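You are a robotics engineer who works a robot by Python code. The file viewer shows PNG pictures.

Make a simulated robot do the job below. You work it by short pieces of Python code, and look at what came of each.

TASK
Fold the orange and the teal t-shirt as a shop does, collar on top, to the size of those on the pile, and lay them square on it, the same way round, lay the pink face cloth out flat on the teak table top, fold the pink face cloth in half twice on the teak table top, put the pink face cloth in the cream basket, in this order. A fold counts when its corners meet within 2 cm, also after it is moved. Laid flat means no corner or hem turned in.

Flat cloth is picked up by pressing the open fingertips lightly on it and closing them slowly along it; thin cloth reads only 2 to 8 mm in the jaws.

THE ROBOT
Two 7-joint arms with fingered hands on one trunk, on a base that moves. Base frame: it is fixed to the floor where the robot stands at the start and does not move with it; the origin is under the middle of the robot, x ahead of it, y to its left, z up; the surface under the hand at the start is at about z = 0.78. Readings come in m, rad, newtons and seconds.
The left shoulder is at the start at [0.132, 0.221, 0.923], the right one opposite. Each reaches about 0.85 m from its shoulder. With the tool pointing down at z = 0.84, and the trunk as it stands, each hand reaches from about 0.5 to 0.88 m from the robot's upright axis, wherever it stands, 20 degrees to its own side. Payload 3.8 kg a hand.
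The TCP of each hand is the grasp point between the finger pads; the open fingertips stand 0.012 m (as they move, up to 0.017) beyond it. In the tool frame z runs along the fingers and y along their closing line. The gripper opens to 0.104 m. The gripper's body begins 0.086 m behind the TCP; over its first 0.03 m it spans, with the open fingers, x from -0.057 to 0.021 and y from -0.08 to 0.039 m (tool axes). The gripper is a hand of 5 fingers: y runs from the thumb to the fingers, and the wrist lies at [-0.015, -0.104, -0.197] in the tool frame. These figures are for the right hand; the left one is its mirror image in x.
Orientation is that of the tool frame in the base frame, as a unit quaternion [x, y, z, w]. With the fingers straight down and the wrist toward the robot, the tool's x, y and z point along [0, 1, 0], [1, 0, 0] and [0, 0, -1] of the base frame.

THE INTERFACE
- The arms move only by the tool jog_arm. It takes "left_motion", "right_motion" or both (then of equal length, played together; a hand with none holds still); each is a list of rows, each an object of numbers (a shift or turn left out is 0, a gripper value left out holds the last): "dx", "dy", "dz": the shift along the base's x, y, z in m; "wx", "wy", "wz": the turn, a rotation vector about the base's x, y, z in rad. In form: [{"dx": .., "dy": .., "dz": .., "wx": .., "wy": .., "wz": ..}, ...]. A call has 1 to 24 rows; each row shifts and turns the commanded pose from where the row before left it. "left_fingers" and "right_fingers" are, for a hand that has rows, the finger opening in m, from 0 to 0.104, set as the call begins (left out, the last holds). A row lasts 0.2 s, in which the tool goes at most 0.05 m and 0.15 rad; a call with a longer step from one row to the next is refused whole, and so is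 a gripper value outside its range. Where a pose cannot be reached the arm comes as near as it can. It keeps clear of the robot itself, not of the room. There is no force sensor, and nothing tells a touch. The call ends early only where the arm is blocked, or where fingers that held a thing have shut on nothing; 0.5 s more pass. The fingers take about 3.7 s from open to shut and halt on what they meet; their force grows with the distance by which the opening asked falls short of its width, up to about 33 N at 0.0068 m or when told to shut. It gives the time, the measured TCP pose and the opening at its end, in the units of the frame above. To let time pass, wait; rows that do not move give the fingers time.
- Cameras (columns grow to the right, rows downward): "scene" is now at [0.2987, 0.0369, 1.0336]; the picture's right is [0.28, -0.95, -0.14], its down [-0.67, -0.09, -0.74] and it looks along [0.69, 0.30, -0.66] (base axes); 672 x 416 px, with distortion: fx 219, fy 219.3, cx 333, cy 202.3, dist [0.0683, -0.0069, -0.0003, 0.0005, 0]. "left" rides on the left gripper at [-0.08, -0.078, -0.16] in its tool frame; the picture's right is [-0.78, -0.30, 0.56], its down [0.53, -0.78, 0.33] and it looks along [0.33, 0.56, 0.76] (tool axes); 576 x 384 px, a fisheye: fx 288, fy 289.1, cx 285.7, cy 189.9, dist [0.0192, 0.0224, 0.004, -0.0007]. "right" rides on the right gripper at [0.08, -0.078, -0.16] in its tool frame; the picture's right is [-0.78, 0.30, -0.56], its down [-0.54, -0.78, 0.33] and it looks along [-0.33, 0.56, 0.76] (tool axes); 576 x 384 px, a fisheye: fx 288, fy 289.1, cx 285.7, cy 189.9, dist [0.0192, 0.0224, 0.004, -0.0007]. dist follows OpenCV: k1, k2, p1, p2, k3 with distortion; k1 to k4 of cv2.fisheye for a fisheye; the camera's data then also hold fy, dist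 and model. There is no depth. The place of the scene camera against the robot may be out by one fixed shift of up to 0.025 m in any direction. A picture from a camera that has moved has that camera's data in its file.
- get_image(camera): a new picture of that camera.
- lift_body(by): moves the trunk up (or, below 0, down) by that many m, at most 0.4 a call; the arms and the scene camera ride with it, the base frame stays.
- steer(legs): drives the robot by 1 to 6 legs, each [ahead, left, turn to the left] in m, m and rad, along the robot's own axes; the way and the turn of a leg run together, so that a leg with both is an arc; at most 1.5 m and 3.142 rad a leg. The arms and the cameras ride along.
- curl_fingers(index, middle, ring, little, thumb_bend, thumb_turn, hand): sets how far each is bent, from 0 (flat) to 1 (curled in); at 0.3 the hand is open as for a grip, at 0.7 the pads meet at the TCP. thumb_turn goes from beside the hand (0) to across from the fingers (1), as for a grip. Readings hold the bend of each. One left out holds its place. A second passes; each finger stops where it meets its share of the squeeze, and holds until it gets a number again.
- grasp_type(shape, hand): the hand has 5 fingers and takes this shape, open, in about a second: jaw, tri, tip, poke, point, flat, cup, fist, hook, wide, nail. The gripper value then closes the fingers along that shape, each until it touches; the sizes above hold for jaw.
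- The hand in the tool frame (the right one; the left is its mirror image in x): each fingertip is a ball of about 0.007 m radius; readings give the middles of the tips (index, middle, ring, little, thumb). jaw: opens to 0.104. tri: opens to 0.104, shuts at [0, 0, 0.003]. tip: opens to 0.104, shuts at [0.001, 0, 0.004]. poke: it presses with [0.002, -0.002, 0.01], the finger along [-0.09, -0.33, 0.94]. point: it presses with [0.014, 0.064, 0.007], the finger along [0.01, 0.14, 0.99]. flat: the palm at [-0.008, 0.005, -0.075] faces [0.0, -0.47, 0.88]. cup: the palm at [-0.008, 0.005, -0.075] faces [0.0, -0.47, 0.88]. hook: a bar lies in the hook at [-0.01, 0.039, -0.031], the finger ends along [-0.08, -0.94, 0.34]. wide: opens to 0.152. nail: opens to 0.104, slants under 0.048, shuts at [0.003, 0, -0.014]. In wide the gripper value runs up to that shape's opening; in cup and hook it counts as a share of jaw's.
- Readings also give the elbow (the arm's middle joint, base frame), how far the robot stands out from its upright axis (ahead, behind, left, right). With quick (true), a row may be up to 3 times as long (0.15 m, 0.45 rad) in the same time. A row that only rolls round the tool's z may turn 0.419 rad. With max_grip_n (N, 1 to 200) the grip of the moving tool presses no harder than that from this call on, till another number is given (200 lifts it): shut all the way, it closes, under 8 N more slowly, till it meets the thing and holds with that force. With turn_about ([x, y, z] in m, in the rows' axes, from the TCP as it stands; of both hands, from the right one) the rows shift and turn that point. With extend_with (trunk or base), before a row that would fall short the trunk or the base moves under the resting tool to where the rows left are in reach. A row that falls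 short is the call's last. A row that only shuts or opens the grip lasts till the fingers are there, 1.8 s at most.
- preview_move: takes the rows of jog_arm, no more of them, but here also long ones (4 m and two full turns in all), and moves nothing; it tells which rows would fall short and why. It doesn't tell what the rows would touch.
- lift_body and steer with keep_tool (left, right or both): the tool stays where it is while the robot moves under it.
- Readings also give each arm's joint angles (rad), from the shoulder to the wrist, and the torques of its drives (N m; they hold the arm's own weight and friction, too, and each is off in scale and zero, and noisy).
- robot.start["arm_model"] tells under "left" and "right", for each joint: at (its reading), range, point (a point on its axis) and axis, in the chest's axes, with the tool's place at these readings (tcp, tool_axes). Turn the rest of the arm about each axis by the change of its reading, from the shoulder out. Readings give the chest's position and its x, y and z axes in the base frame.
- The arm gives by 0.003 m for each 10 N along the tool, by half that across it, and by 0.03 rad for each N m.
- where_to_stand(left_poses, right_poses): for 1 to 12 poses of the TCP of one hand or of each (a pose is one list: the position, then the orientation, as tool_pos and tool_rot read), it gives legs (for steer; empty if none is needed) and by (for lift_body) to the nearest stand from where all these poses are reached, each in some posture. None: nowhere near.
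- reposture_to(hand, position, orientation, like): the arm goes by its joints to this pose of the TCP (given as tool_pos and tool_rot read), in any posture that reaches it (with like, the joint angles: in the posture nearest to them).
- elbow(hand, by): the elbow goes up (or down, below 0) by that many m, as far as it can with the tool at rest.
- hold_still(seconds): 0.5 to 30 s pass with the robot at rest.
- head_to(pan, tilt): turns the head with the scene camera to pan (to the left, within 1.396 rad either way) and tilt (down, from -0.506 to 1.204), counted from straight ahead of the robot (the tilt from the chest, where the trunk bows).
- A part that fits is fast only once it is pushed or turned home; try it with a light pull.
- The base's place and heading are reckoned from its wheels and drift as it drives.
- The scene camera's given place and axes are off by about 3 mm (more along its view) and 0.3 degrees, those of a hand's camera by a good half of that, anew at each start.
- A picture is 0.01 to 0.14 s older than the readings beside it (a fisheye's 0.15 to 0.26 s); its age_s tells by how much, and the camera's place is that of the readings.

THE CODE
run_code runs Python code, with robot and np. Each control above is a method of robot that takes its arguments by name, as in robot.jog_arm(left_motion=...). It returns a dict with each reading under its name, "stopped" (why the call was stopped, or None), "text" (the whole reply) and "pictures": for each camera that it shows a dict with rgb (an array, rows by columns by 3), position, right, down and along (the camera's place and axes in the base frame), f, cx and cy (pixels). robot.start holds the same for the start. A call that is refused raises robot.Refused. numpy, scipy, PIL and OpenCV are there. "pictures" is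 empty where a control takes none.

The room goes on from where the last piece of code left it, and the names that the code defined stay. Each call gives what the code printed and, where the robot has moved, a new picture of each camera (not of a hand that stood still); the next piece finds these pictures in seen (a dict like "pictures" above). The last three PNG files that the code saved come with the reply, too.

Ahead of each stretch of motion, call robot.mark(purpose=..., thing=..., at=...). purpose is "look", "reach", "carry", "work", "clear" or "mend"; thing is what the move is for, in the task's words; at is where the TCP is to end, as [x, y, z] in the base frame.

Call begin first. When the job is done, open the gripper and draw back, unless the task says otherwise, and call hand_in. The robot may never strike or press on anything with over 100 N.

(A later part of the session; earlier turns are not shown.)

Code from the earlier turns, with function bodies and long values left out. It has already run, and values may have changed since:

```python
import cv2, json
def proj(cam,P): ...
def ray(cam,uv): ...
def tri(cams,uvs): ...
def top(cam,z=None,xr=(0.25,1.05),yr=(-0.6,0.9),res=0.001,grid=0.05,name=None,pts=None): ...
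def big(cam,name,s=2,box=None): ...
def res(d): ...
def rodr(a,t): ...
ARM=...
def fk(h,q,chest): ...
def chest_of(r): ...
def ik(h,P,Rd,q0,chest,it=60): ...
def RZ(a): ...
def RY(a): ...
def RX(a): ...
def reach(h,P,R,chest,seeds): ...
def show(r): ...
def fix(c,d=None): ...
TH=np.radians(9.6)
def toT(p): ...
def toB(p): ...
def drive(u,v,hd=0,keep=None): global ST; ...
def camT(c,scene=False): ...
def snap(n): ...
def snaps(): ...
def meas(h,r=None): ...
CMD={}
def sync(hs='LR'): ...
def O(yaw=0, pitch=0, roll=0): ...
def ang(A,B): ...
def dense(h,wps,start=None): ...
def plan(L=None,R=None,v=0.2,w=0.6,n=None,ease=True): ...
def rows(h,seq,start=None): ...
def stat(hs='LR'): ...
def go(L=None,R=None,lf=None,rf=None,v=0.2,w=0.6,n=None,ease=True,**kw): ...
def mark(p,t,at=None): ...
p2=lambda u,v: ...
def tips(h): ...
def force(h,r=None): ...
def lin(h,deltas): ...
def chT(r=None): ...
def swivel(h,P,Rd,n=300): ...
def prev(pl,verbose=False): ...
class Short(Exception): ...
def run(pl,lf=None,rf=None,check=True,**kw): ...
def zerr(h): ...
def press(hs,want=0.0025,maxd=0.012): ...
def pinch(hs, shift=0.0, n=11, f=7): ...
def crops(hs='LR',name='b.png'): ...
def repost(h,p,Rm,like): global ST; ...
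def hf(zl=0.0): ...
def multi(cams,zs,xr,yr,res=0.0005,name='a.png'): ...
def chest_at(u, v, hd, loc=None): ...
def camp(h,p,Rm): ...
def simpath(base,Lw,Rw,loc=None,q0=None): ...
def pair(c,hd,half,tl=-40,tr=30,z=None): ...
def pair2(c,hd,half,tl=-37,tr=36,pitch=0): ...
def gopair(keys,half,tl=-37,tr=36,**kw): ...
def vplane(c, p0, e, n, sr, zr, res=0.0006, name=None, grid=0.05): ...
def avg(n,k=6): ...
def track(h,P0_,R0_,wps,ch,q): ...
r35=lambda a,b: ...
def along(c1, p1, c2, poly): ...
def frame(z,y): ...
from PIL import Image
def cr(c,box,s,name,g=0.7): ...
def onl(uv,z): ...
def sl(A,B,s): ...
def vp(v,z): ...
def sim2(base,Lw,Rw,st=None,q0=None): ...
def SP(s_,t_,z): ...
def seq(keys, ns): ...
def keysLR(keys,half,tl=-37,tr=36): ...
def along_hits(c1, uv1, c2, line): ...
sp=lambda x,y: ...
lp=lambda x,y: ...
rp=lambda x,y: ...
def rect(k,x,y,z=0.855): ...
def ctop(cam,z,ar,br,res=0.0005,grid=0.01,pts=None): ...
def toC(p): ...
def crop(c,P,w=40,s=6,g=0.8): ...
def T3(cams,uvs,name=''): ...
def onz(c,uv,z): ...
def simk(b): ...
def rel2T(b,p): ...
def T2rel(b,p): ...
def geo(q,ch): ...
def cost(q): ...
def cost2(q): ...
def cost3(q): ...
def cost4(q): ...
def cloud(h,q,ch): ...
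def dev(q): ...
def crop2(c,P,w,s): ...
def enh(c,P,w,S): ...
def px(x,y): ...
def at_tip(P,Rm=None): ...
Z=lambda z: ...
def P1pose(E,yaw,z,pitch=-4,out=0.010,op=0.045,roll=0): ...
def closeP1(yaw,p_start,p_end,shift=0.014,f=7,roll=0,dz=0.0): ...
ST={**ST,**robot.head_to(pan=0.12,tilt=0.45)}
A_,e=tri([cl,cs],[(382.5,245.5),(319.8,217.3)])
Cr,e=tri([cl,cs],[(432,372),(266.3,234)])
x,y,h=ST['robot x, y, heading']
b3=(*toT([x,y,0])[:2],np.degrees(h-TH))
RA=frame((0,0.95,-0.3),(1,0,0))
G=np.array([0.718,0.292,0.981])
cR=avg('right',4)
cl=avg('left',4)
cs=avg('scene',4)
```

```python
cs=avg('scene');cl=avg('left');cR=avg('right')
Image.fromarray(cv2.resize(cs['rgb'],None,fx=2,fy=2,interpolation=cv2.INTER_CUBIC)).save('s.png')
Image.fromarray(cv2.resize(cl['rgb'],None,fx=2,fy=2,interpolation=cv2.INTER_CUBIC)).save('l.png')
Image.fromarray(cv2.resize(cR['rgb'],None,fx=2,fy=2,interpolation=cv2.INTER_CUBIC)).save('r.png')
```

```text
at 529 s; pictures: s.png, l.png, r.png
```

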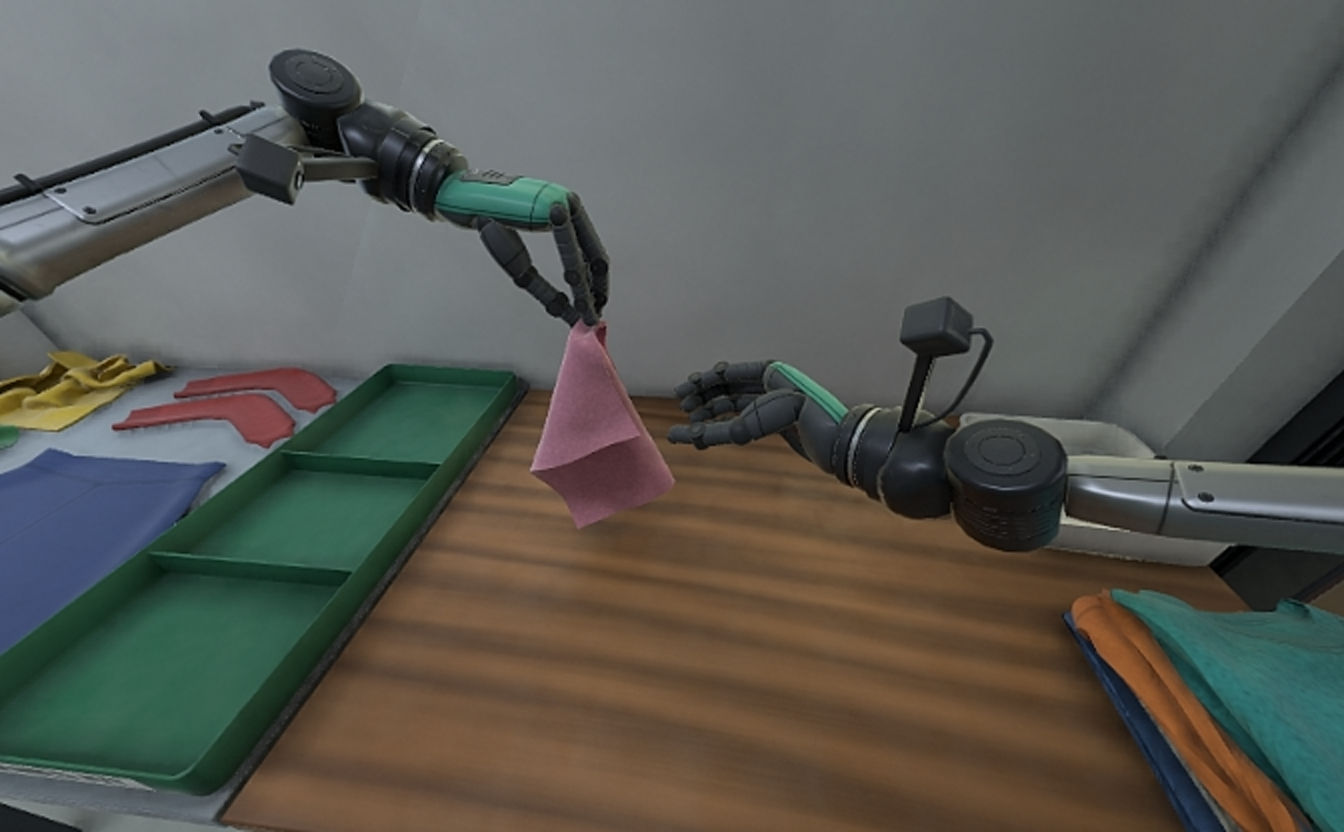

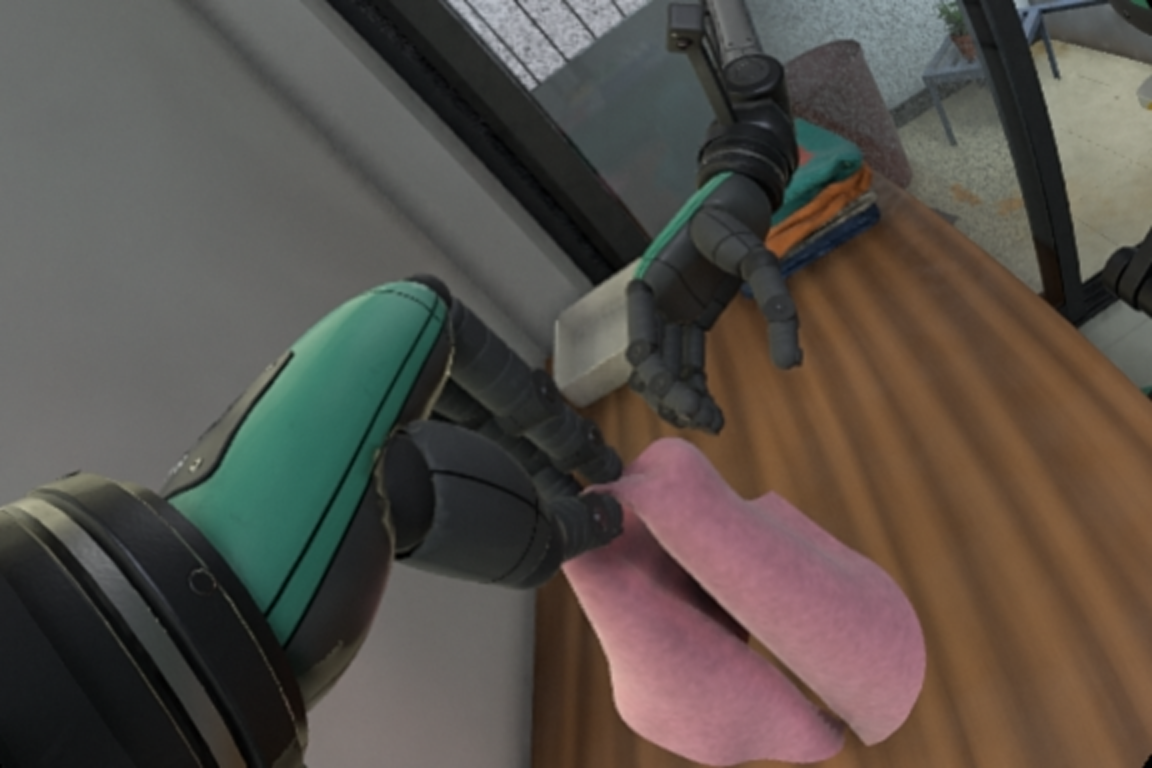

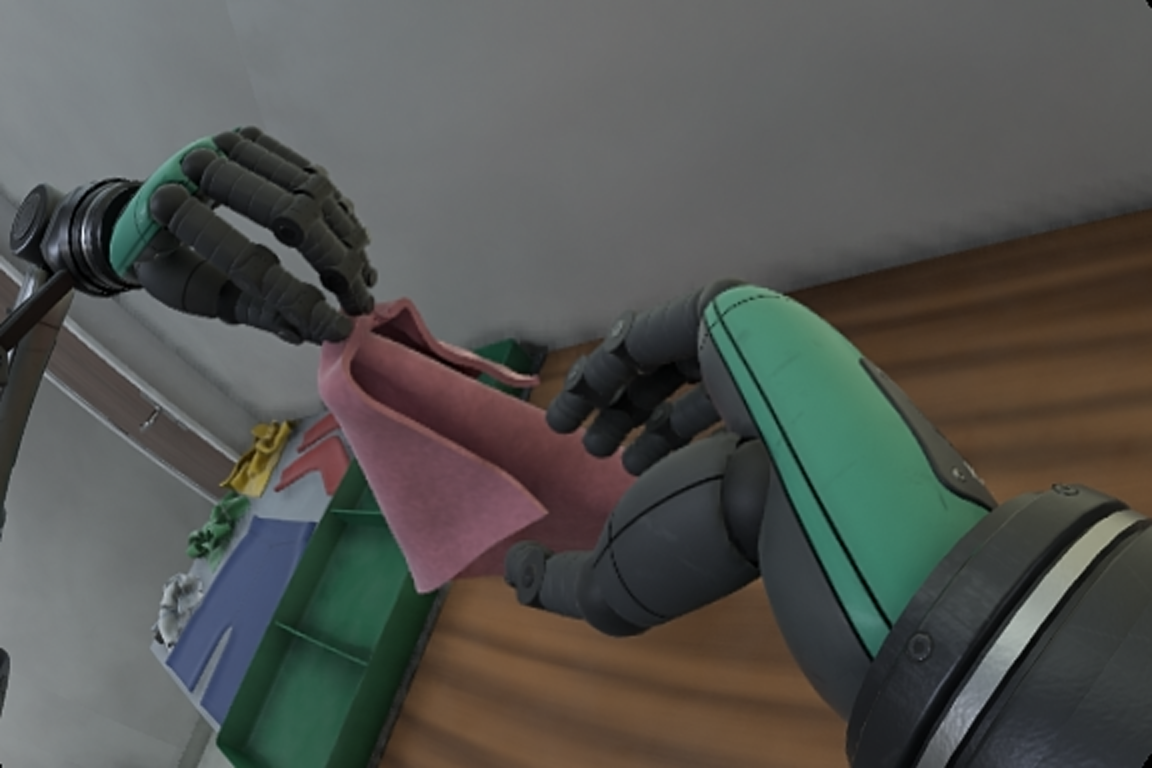

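```python
print(tri([cs,cR],[(320.3,217.6),(273.8,255.8)]),tri([cl,cR],[(385.5,245.5),(273.8,255.8)]),tri([cs,cl],[(320.3,217.6),(385.5,245.5)]))
# lower-left flute tip of flap
print(tri([cs,cR],[(265,235),(211,296)]),tri([cs,cl,cR],[(265,235),(435,372),(211,296)]))
# other top corner
print(ray(cR,(269,190)))
a=enh(cR,np.array([0.735,0.285,0.98]),60,720);b=enh(cl,np.array([0.735,0.285,0.98]),60,720)
Image.fromarray(np.hstack([a,b])).save('a.png')
Image.fromarray(enh(cs,np.array([0.745,0.30,0.98]),60,840)).save('b.png')
stat();print(tips('R').round(3))
```

```text
(array([0.7365414 , 0.27176634, 0.95836143]), [0.0026, 0.0026]) (array([0.73193179, 0.26438968, 0.96250316]), [0.0001, 0.0001]) (array([0.72976398, 0.27020927, 0.9684753 ]), [0.001, 0.001])
(array([0.69776252, 0.37786361, 0.93259627]), [0.0047, 0.0047]) (array([0.71401112, 0.38993531, 0.92133175]), [0.0012, 0.0157, 0.0161])
[[ 0.5404838   0.66652864 -0.51343631]]
origin 186 183 scale 6.0
origin 320 194 scale 6.0
origin 247 146 scale 7.0
L [0.7648 0.3213 1.0779] err mm [-0.1  0.2 -0.1] deg 0.0 gap 0.0 elb [0.47 0.59 1.13] q [ 1.8   0.84 -1.33  1.26  2.45 -1.33 -1.1 ] tq [14.47, -0.51, 7.43, 0.03, 0.92, 0.55, 0.0]
R [0.7186 0.2201 1.0038] err mm [ 0.6 -0.3  0.2] deg 0.2 gap 0.0396 elb [ 0.48 -0.25  1.16] q [ 2.07  0.85 -2.11  2.09  2.86  0.32  0.23] tq [18.05, -0.95, 7.52, -0.72, -0.31, 0.54, -0.03]
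[[0.745 0.226 1.01 ]
 [0.745 0.22  0.992]
 [0.746 0.212 0.978]
 [0.748 0.196 0.967]
 [0.691 0.223 1.003]]
at 529 s; pictures: a.png, b.png
```

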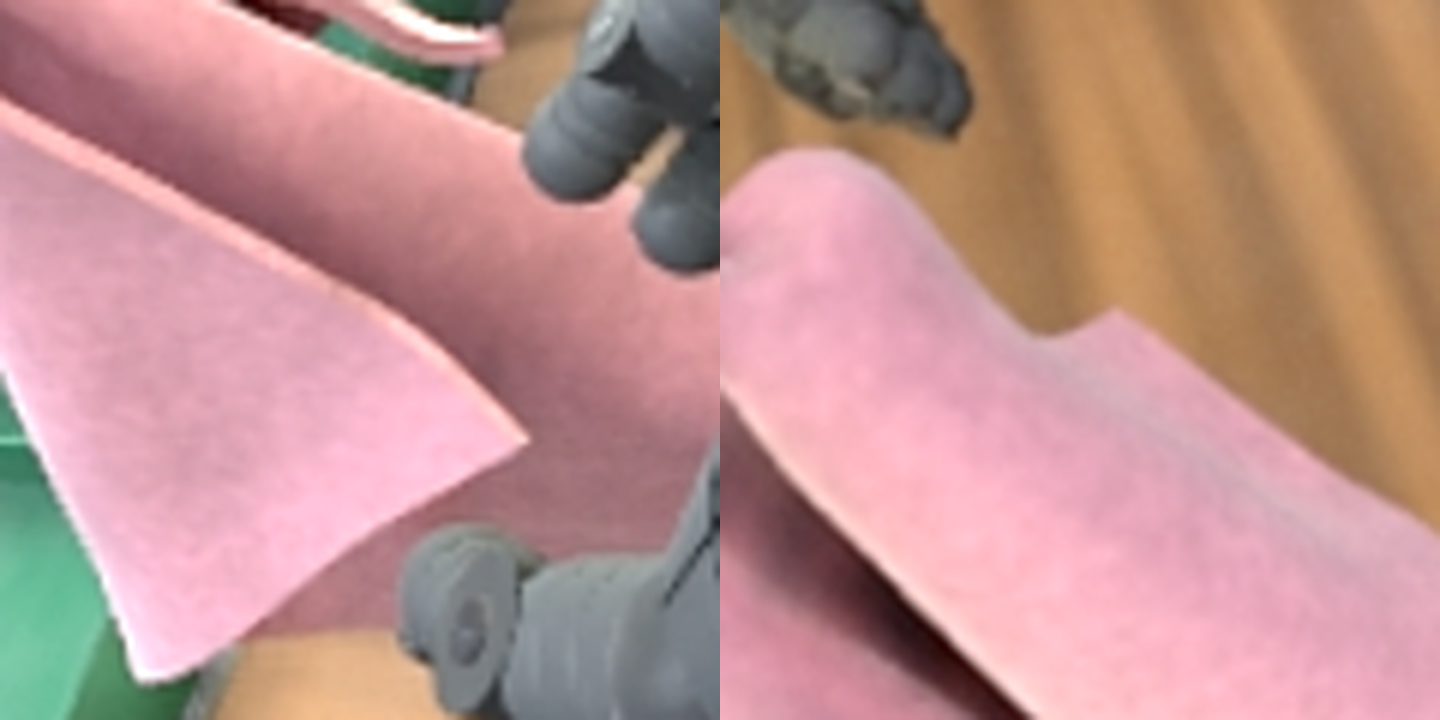

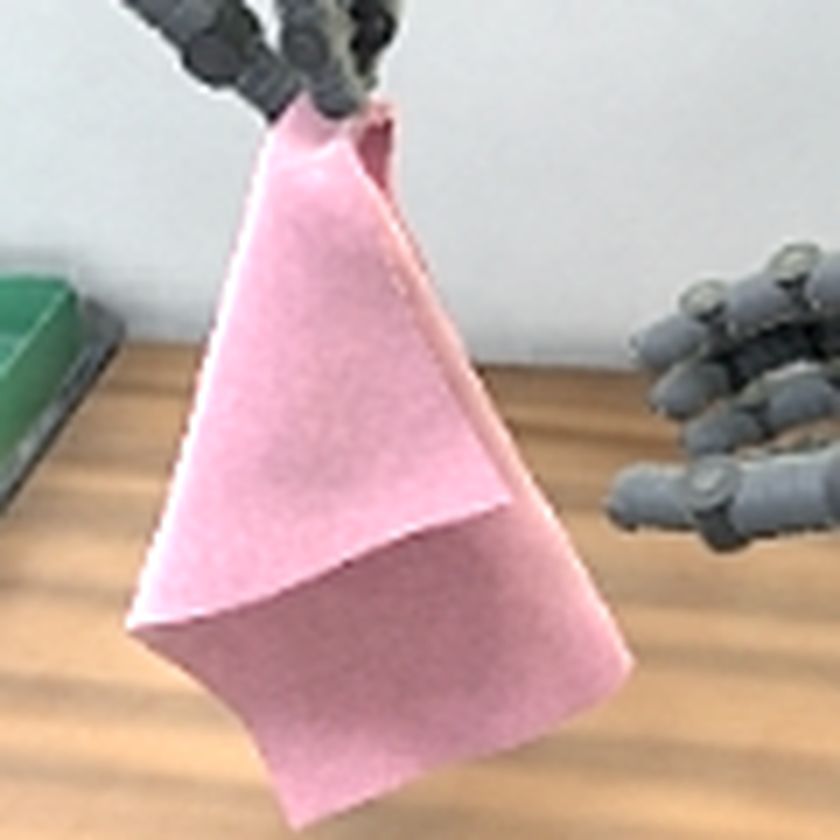

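```python
G=np.array([0.721,0.292,0.979])
RA=CMD['R'][1].copy()
tp=np.array(ST['right_fingertips'])@RA.T+G
im=cv2.resize(cR['rgb'],None,fx=3,fy=3,interpolation=cv2.INTER_CUBIC)
for t in np.linspace(0,1,5):
    P=tips('R')*(1-t)+tp*t
    for k,p in enumerate(P):
        u=proj(cR,p)*3+1;cv2.circle(im,(int(u[0]),int(u[1])),4,[(255,0,0),(0,255,0),(0,0,255),(255,255,0),(0,255,255)][k],-1)
Image.fromarray(im[400:1000,400:1100]).save('a.png')
RH=frame((0.25,0.35,-0.9),(1,0,0))
H=np.array([0.75,0.13,1.165])
pl=plan(R=[(G,RA)]);print(prev(pl,True))
pl=plan(R=[(G,RA),(np.array([0.735,0.225,1.06]),sl(RA,RH,0.5)),(H,RH)]);print(prev(pl,True))
print(b3)
sim2((0.197,0.169,1.46),None,[(G,RA),(np.array([0.735,0.225,1.06]),sl(RA,RH,0.5)),(H,RH),(np.array([0.80,0.06,1.08]),O(0,15)),(np.array([0.66,0.06,0.80]),O(0,-5))])
print(ARM['right']['rg'])
```

```text
every row is in reach
True
right hand would fall short: row 6, 7, 8, 9, 10, 11, 12 (row 6: joint 3, 5 at its end (1 is at the shoulder); short by 0.011 m and 0.07 rad; another posture of the arm reaches the last pose; with extend_with the robot looks for a place from which the rows are in reach)
False
(np.float64(0.19678186166549536), np.float64(0.1692531503974501), np.float64(1.4580854460248893))
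R 0 e0.000 m0.03(j5) elb [ 0.52 -0.18  1.16] wr [0.62 0.1  1.02] q [ 2.02  0.57 -2.11  1.97  2.83  0.47  0.34]
R 1 e0.046 m0.03(j3) elb [ 0.44 -0.14  1.33] wr [0.64 0.06 1.16] q [ 2.72  0.39 -2.54  1.95  2.83  0.13  0.62]
R 2 e0.000 m0.04(j1) elb [ 0.39 -0.19  1.34] wr [0.6  0.06 1.31] q [ 2.93  0.58 -2.3   1.92  1.66 -0.75  1.51]
R 3 e0.000 m0.09(j3) elb [ 0.42 -0.17  1.34] wr [0.65 0.04 1.24] q [ 2.83  0.49 -2.47  1.87  1.46 -0.76  1.38]
R 4 e0.000 m0.04(j3) elb [ 0.5  -0.18  1.23] wr [0.57 0.05 1.01] q [ 2.33  0.54 -2.53  2.18  0.91 -0.84  1.92]
[[-1.15192  2.96706]
 [-0.40143  2.56563]
 [-2.56563  2.56563]
 [ 0.03491  2.51327]
 [-2.86234  2.86234]
 [-2.00713  2.00713]
 [-3.00197  3.00197]]
at 529 s; pictures: scene, a.png
```

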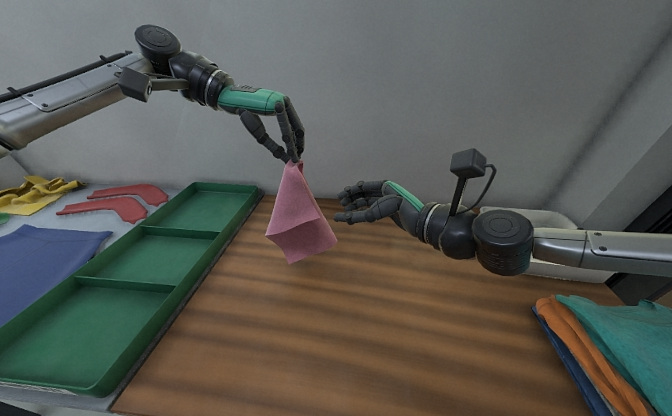

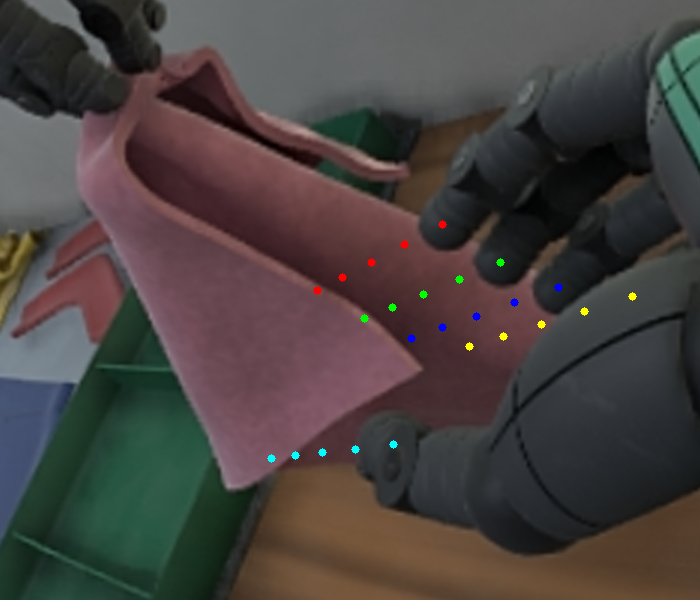

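```python
ch=chest_at(0.197,0.169,1.46)
q0=np.array(ST['right_joint angles'],float)
qG,e,_=ik('right',G,RA,q0,ch);print(qG.round(2),e)
rg=ARM['right']['rg']
def cands(P,Rd,n=60,h='right',seed=0):
    rs=np.random.RandomState(seed);out=[];rg=ARM[h]['rg']
    for i in range(n):
        q,e,pt=ik(h,P,Rd,rg[:,0]+rs.rand(7)*(rg[:,1]-rg[:,0]),ch,it=80)
        if e<1e-3: out.append((q,pt[3],np.minimum(q-rg[:,0],rg[:,1]-q).min()))
    return out
for q,el,m in sorted(cands(H,RH),key=lambda x:-x[2])[:14]: print(q.round(2),el.round(2),round(m,2))
print()
for q,el,m in sorted(cands(G,RA),key=lambda x:-x[2])[:14]: print(q.round(2),el.round(2),round(m,2))
```

```text
[ 2.02  0.57 -2.12  1.97  2.83  0.47  0.34] 4.233009750453918e-06
[ 2.11  0.77 -1.36  1.92  1.21 -1.33  1.42] [ 0.48 -0.23  1.2 ] 0.59
[ 2.04  0.76 -1.29  1.92 -1.97  1.37 -1.74] [ 0.49 -0.23  1.19] 0.59
[ 2.23  0.78 -1.5   1.92  1.27 -1.26  1.45] [ 0.47 -0.23  1.22] 0.59
[ 2.02  0.75 -1.26  1.92  1.16 -1.39  1.4 ] [ 0.49 -0.23  1.18] 0.59
[ 1.87  0.7  -1.09  1.92 -2.06  1.48 -1.79] [ 0.51 -0.22  1.15] 0.52
[ 1.74  0.64 -0.94  1.92 -2.15  1.58 -1.85] [ 0.52 -0.2   1.13] 0.43
[ 1.72  0.63 -0.92  1.92 -2.16  1.59 -1.86] [ 0.52 -0.2   1.12] 0.42
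[ 2.55  0.75 -1.86  1.92 -1.73  1.05 -1.64] [ 0.44 -0.23  1.27] 0.42
[ 2.56  0.75 -1.87  1.92  1.42 -1.05  1.5 ] [ 0.44 -0.23  1.27] 0.41
[ 1.59  0.53 -0.76  1.92 -2.27  1.7  -1.94] [ 0.53 -0.18  1.09] 0.31
[ 1.57  0.51 -0.73  1.92  0.85 -1.72  1.19] [ 0.53 -0.17  1.09] 0.29
[ 1.51  0.45 -0.65  1.92 -2.37  1.77 -2.01] [ 0.54 -0.16  1.07] 0.24
[-0.8   2.36  1.51  1.92 -1.82  1.19 -1.68] [ 0.46 -0.23  1.24] 0.2
[ 1.47  0.39 -0.6   1.92  0.72 -1.81  1.09] [ 0.54 -0.14  1.06] 0.2

[ 0.94  0.54 -0.96  1.97  0.57 -0.62  1.77] [ 0.46 -0.18  0.93] 0.54
[ 0.61  0.21 -0.58  1.97  0.62 -0.86  1.27] [ 0.41 -0.09  0.86] 0.54
[ 1.34  0.68 -1.38  1.97  0.34 -0.48  2.32] [ 0.5  -0.21  1.02] 0.54
[ 1.33  0.67 -1.38  1.97  0.35 -0.48  2.31] [ 0.5  -0.21  1.02] 0.54
[ 1.1   0.62 -1.14  1.97  0.49 -0.55  1.99] [ 0.48 -0.19  0.97] 0.54
[ 0.9   0.51 -0.91  1.97  0.58 -0.65  1.71] [ 0.46 -0.17  0.92] 0.54
[ 0.85  0.47 -0.85  1.97  0.6  -0.68  1.64] [ 0.45 -0.16  0.91] 0.54
[ 0.8   0.43 -0.8   1.97  0.61 -0.7   1.57] [ 0.44 -0.15  0.9 ] 0.54
[ 0.54  0.1  -0.5   1.97  0.61 -0.92  1.15] [ 0.39 -0.07  0.85] 0.5
[ 0.65  0.27 -0.63  1.97 -2.52  0.82 -1.8 ] [ 0.42 -0.11  0.87] 0.34
[ 0.62  0.23 -0.59  1.97 -2.52  0.84 -1.85] [ 0.41 -0.1   0.86] 0.34
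[ 0.75  0.38 -0.74  1.97 -2.52  0.74 -1.64] [ 0.44 -0.14  0.89] 0.34
[ 0.78  0.41 -0.78  1.97 -2.53  0.72 -1.6 ] [ 0.44 -0.15  0.89] 0.33
[ 2.09  0.53 -2.19  1.97 -0.37 -0.49 -2.68] [ 0.52 -0.17  1.18] 0.33
at 529 s; pictures: none, as the robot has not moved
```

```python
qH,e,_=ik('right',H,RH,[2.23,0.78,-1.5,1.92,1.27,-1.26,1.45],ch)
W=[]
for s in np.linspace(0,1,11):
    q=qG+(qH-qG)*s;p,R_,ax,pt=fk('right',q,ch);W.append((p,R_));print(round(s,1),p.round(3),'z',R_[:,2].round(2),'y',R_[:,1].round(2),'elb',pt[3].round(2),'cam',camp('R',p,R_).round(2))
print('left cam',camp('L',*CMD['L']).round(2))
pl=plan(R=[(G,RA)]+W[1:]);print(len(pl['R']),prev(pl,True))
```

```text
0.0 [0.721 0.292 0.979] z [ 0.    0.95 -0.3 ] y [ 1.  0. -0.] elb [ 0.52 -0.18  1.17] cam [0.64 0.16 1.1 ]
0.1 [0.695 0.309 1.013] z [-0.15  0.95 -0.28] y [0.99 0.17 0.03] elb [ 0.52 -0.19  1.17] cam [0.64 0.17 1.13]
0.2 [0.67  0.317 1.037] z [-0.28  0.91 -0.32] y [0.95 0.31 0.05] elb [ 0.51 -0.19  1.18] cam [0.63 0.17 1.16]
0.3 [0.65  0.315 1.052] z [-0.37  0.84 -0.39] y [0.91 0.42 0.05] elb [ 0.51 -0.2   1.18] cam [0.62 0.17 1.18]
0.4 [0.64  0.307 1.06 ] z [-0.41  0.77 -0.49] y [0.87 0.49 0.04] elb [ 0.51 -0.2   1.19] cam [0.61 0.18 1.2 ]
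0.5 [0.64  0.291 1.064] z [-0.39  0.69 -0.6 ] y [0.86 0.51 0.02] elb [ 0.5  -0.21  1.19] cam [0.61 0.18 1.22]
0.6 [0.651 0.27  1.069] z [-0.33  0.62 -0.71] y [0.88 0.48 0.01] elb [ 0.5  -0.21  1.2 ] cam [0.61 0.18 1.24]
0.7 [0.671 0.244 1.08 ] z [-0.23  0.55 -0.8 ] y [0.92 0.4  0.02] elb [ 0.49 -0.22  1.2 ] cam [0.61 0.18 1.25]
0.8 [0.697 0.212 1.098] z [-0.09  0.48 -0.87] y [0.96 0.28 0.06] elb [ 0.48 -0.22  1.21] cam [0.62 0.18 1.27]
0.9 [0.725 0.174 1.127] z [ 0.07  0.42 -0.91] y [0.99 0.11 0.13] elb [ 0.48 -0.23  1.21] cam [0.62 0.17 1.29]
1.0 [0.75  0.13  1.165] z [ 0.25  0.35 -0.9 ] y [ 0.97 -0.09  0.23] elb [ 0.47 -0.23  1.22] cam [0.63 0.16 1.32]
left cam [0.68 0.45 1.19]
every row is in reach
19 True
at 529 s; pictures: scene
```

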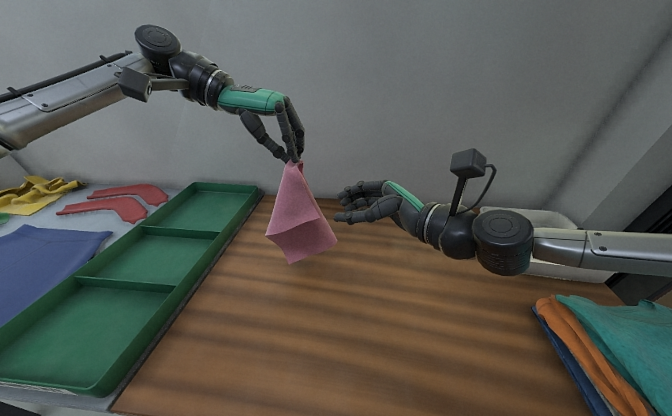

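```python
mark('mend','pink face cloth',G)
go(R=[(G,RA)],v=0.12)
c1=avg('right',2)
run({'R':lin('R',[[0.001,0,0]]*5+[[0,0,0]]*6)},rf=0,max_grip_n=7,check=False)
print(ST['right_fingertips'])
cs=avg('scene',3);cR=avg('right',3)
Image.fromarray(np.hstack([enh(c1,G,70,700),enh(cR,G,70,700)])).save('a.png')
Image.fromarray(enh(cs,np.array([0.745,0.30,0.98]),60,840)).save('b.png')
```

```text
R [0.7215 0.2922 0.9792] err mm [0.5 0.2 0.2] deg 0.3 gap 0.0396 elb [ 0.52 -0.18  1.17] q [ 2.05  0.56 -2.15  1.97  2.82  0.48  0.38] tq [20.06, 0.39, 7.09, -0.66, -0.46, 0.95, -0.03]
R [0.7265 0.2918 0.9785] err mm [ 0.5 -0.2 -0.5] deg 0.3 gap 0.0 elb [ 0.52 -0.18  1.17] q [ 2.05  0.55 -2.14  1.96  2.81  0.47  0.38] tq [19.14, -0.15, 7.7, -1.17, -0.47, 0.87, 0.0]
[[0.0065, 0.0025, 0.0037], [-0.0108, 0.0015, 0.0049], [-0.0283, 0.0003, 0.0002], [-0.0437, 0.0025, -0.0117], [-0.0013, -0.0057, 0.0039]]
origin 209 174 scale 5.0
origin 206 179 scale 5.0
origin 247 146 scale 7.0
at 534 s; pictures: scene, right, a.png, b.png
```

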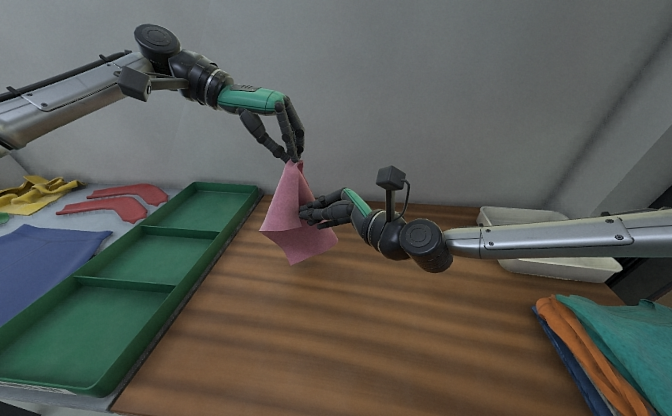

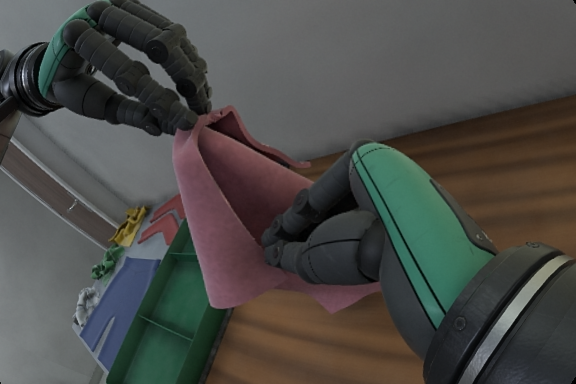

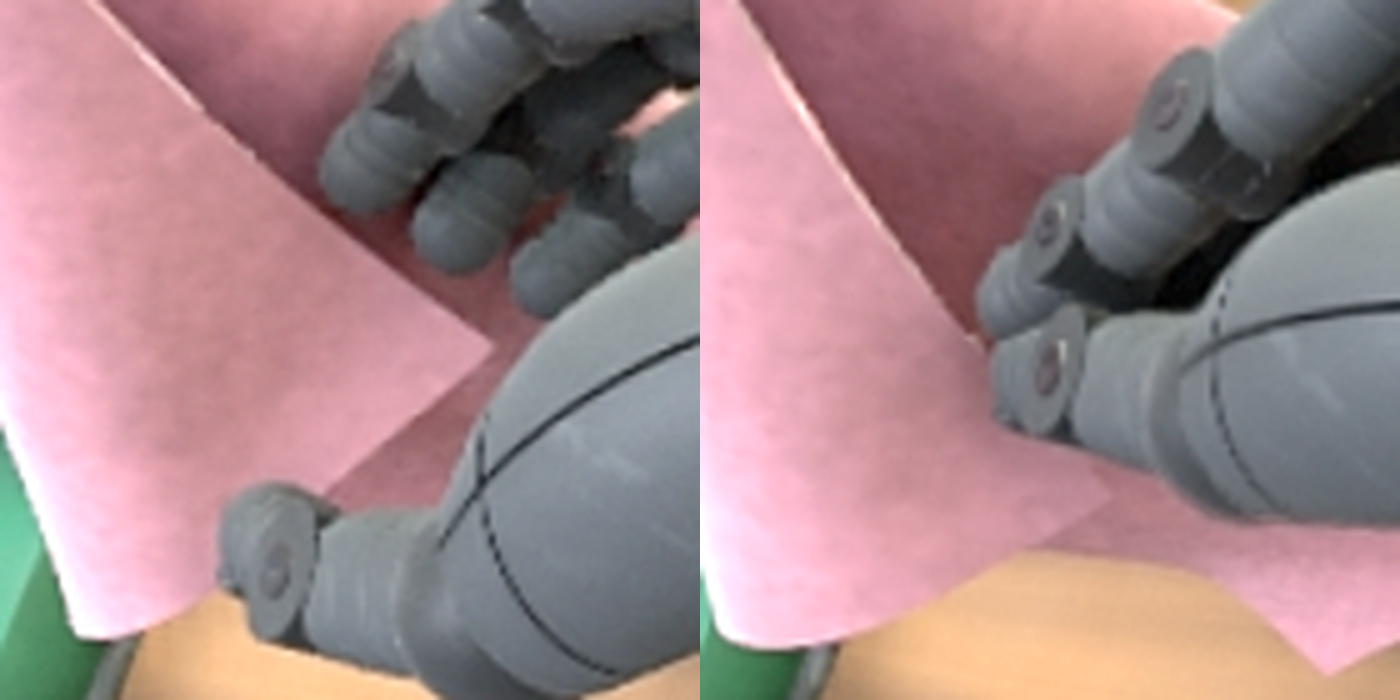

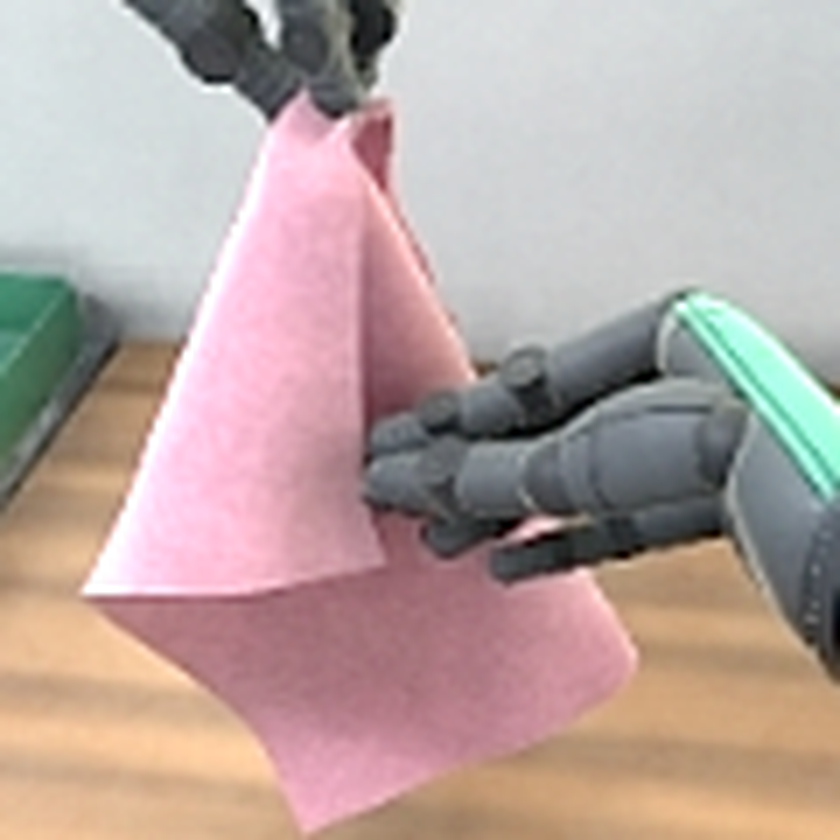

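```python
print('left tips',ST['left_fingertips'])
print('A expected in c1',proj(c1,np.array([0.732,0.266,0.963])),'seen',209+492/5,174+346/5)
cl=avg('left',3)
A2s=(247+386/7,146+566/7);A2r=(206+(1110-700)/5,179+497/5)
print(tri([cs,cR],[A2s,A2r]))
print(tips('R').round(3))
Image.fromarray(cv2.resize(cl['rgb'],None,fx=2,fy=2,interpolation=cv2.INTER_CUBIC)).save('l.png')
Image.fromarray(enh(cl,np.array([0.725,0.295,0.975]),40,800)).save('a.png')
```

```text
left tips [[-0.007, 0.0053, 0.0054], [0.0114, 0.0023, 0.0062], [0.0272, -0.0005, 0.0005], [0.0432, 0.0014, -0.0115], [0.0004, -0.0107, 0.0045]]
A expected in c1 [327.70548366 240.06573879] seen 307.4 243.2
(array([0.71611897, 0.30505761, 0.94781009]), [0.0024, 0.0024])
[[0.729 0.297 0.984]
 [0.728 0.293 0.967]
 [0.727 0.283 0.951]
 [0.729 0.267 0.94 ]
 [0.721 0.295 0.976]]
origin 354 220 scale 10.0
at 534 s; pictures: l.png, a.png
```

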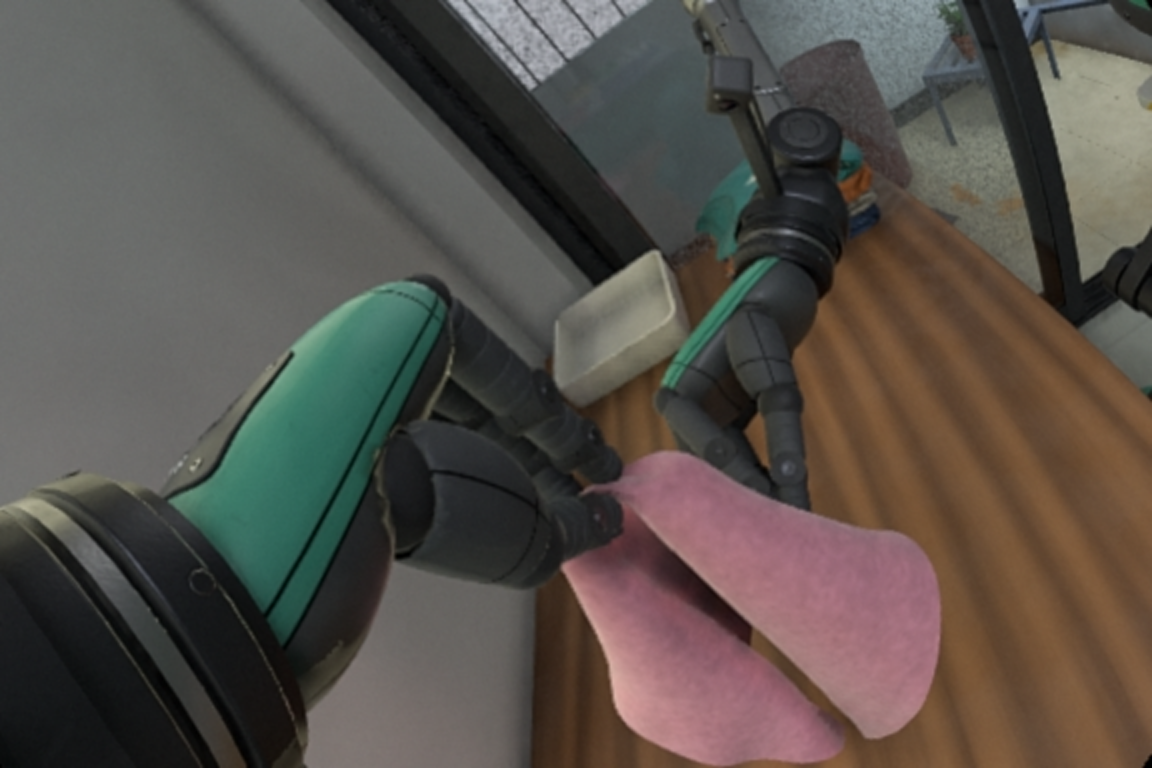

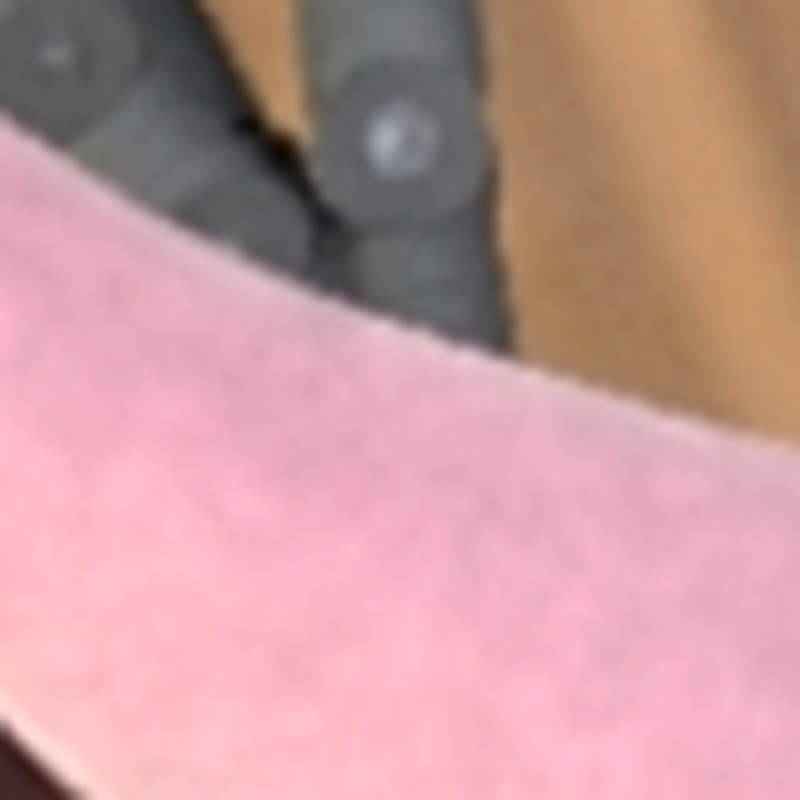

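```python
RB=frame((-0.3,0.9,-0.32),(0.95,0.31,0.03))
P=np.array([0.727,0.277,0.978])
mark('mend','pink face cloth',P)
pl=plan(R=[(P,RB)],n=7);pl['R']+=[pl['R'][-1]]*1
run(pl,rf=0.04)
cs=avg('scene',4);cR=avg('right',4);cl=avg('left',4)
print(tips('R').round(3))
Image.fromarray(np.hstack([enh(cR,P,80,720),enh(cl,P,60,720)])).save('a.png')
Image.fromarray(enh(cs,np.array([0.745,0.30,0.98]),60,840)).save('b.png')
```

```text
R [0.7281 0.277  0.9776] err mm [ 1.1 -0.  -0.4] deg 0.4 gap 0.04 elb [ 0.51 -0.21  1.07] q [ 1.61  0.7  -1.63  1.74  2.31 -0.18  0.45] tq [20.68, -0.29, 8.32, 0.85, 0.19, 1.11, -0.03]
[[0.752 0.291 0.982]
 [0.754 0.286 0.966]
 [0.758 0.278 0.951]
 [0.765 0.263 0.942]
 [0.7   0.272 0.975]]
origin 198 163 scale 4.5
origin 326 185 scale 6.0
origin 246 145 scale 7.0
at 536 s; pictures: scene, right, a.png, b.png
```

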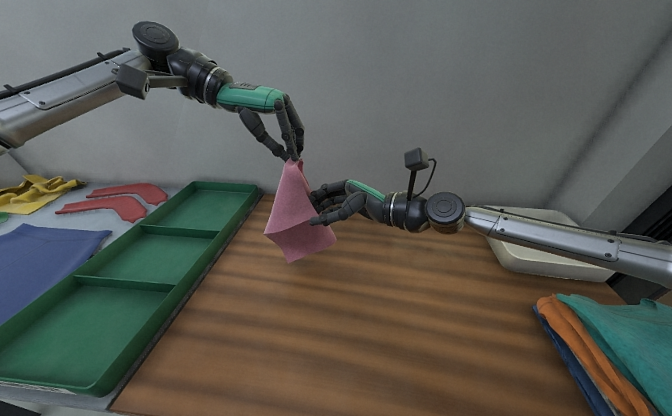

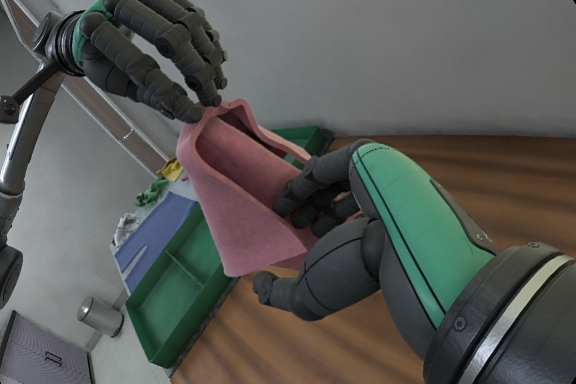

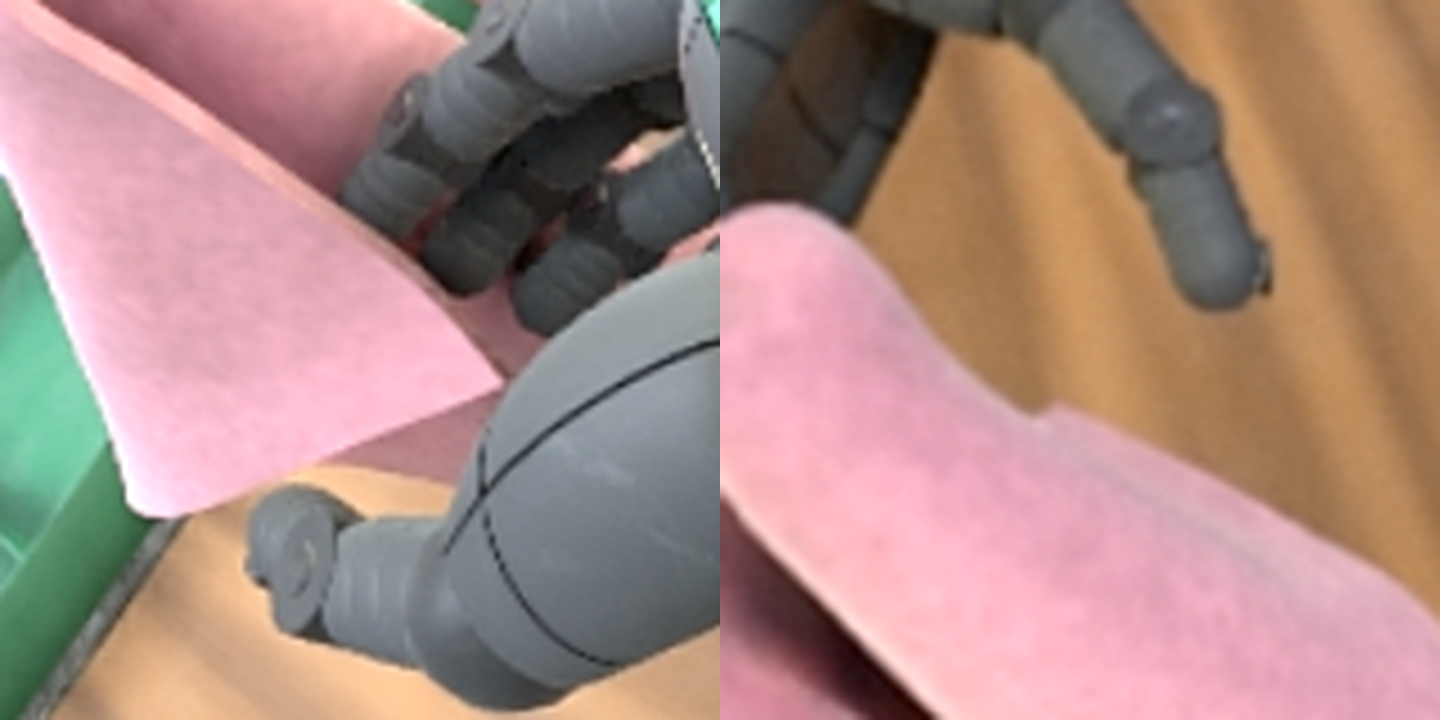

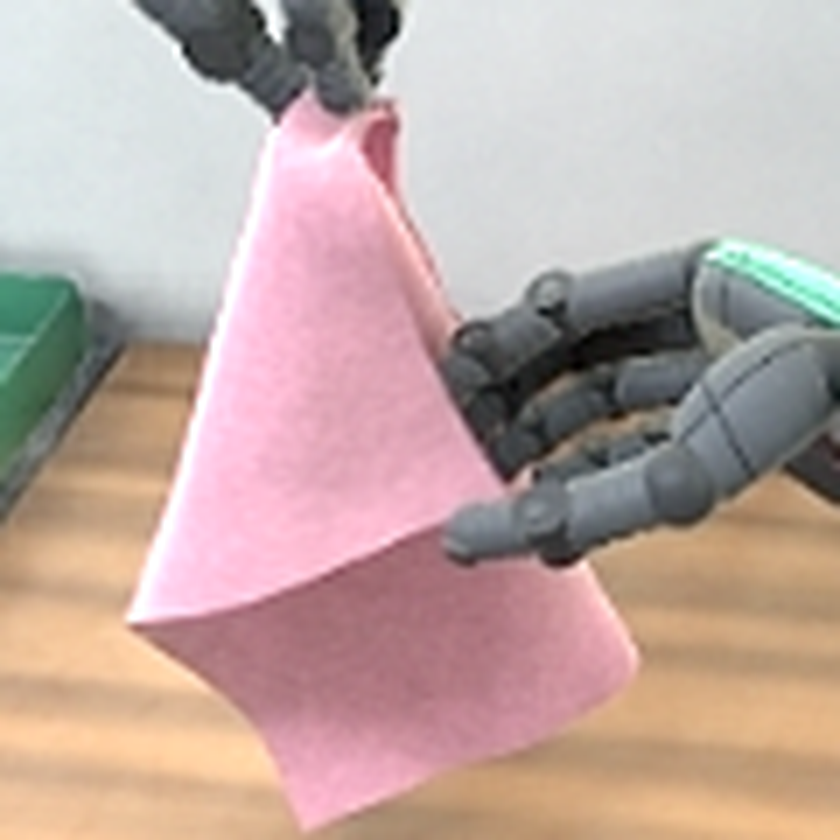

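```python
A2,e=tri([cR,cl],[(310.2-0.4,247.9-0.4),(382-0.4,252-0.4)]);print(A2,e,'scene',(proj(cs,A2)-[246,145])*7)
def edge3(ca,pa,cb,pb):
    # points pa in camera a against the polyline pb in camera b
    pb=np.array(pb,float);t=np.linspace(0,len(pb)-1,300);PB=np.stack([np.interp(t,np.arange(len(pb)),pb[:,i]) for i in (0,1)],1)
    for p in pa:
        rs=[tri([ca,cb],[p,q]) for q in PB];k=int(np.argmin([r[1][0] for r in rs]));print(rs[k][0].round(3),rs[k][1],round(t[k],1))
fr=lambda L:[(198+x/4.5-0.4,163+y/4.5-0.4) for x,y in L]
fs=lambda L:[(246+x/7-0.4,145+y/7-0.4) for x,y in L]
print('top edge');edge3(cR,fr([(470,338),(435,295),(380,248),(300,190),(200,120)]),cs,fs([(520,505),(500,485),(470,435),(440,375),(410,315),(390,240),(365,165)]))
print('low edge');edge3(cR,fr([(450,398),(380,427),(310,462),(240,497),(170,517)]),cs,fs([(520,505),(445,525),(380,550),(320,577),(250,602),(190,618),(130,625)]))
```

```text
[0.73809971 0.2676104  0.9605378 ] [0.0003, 0.0003] scene [537.08656038 500.1701175 ]
top edge
[0.743 0.279 0.961] [0.0, 0.0] 0.8
[0.745 0.284 0.968] [0.0, 0.0] 1.4
[0.746 0.289 0.979] [0.0001, 0.0001] 2.0
[0.745 0.294 0.995] [0.0, 0.0] 2.8
[0.743 0.299 1.013] [0.0001, 0.0001] 3.7
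low edge
[0.731 0.272 0.965] [0.0003, 0.0003] 0.0
[0.721 0.272 0.973] [0.0, 0.0] 0.1
[0.71  0.271 0.982] [0.0, 0.0] 0.2
[0.7  0.27 0.99] [0.0, 0.0] 0.3
[0.692 0.276 0.993] [0.0, 0.0] 0.7
at 536 s; pictures: none, as the robot has not moved
```

```python
y=RB[:,1].copy()
G2=np.array([0.7215,0.2975,0.972])
mark('mend','pink face cloth',G2+0.016*y)
go(R=[(G2,RB)],n=4)
c1=avg('right',3);s1=avg('scene',3)
Image.fromarray(np.hstack([enh(c1,G2,80,720),enh(s1,np.array([0.745,0.30,0.98]),60,720)])).save('a.png')
```

```text
R [0.722  0.2974 0.9711] err mm [ 0.5 -0.1 -0.9] deg 0.4 gap 0.04 elb [ 0.52 -0.2   1.08] q [ 1.64  0.64 -1.69  1.73  2.29 -0.11  0.49] tq [21.45, -0.15, 8.39, 0.42, 0.04, 1.15, 0.0]
origin 198 163 scale 4.5
origin 246 145 scale 6.0
at 538 s; pictures: scene, right, a.png
```

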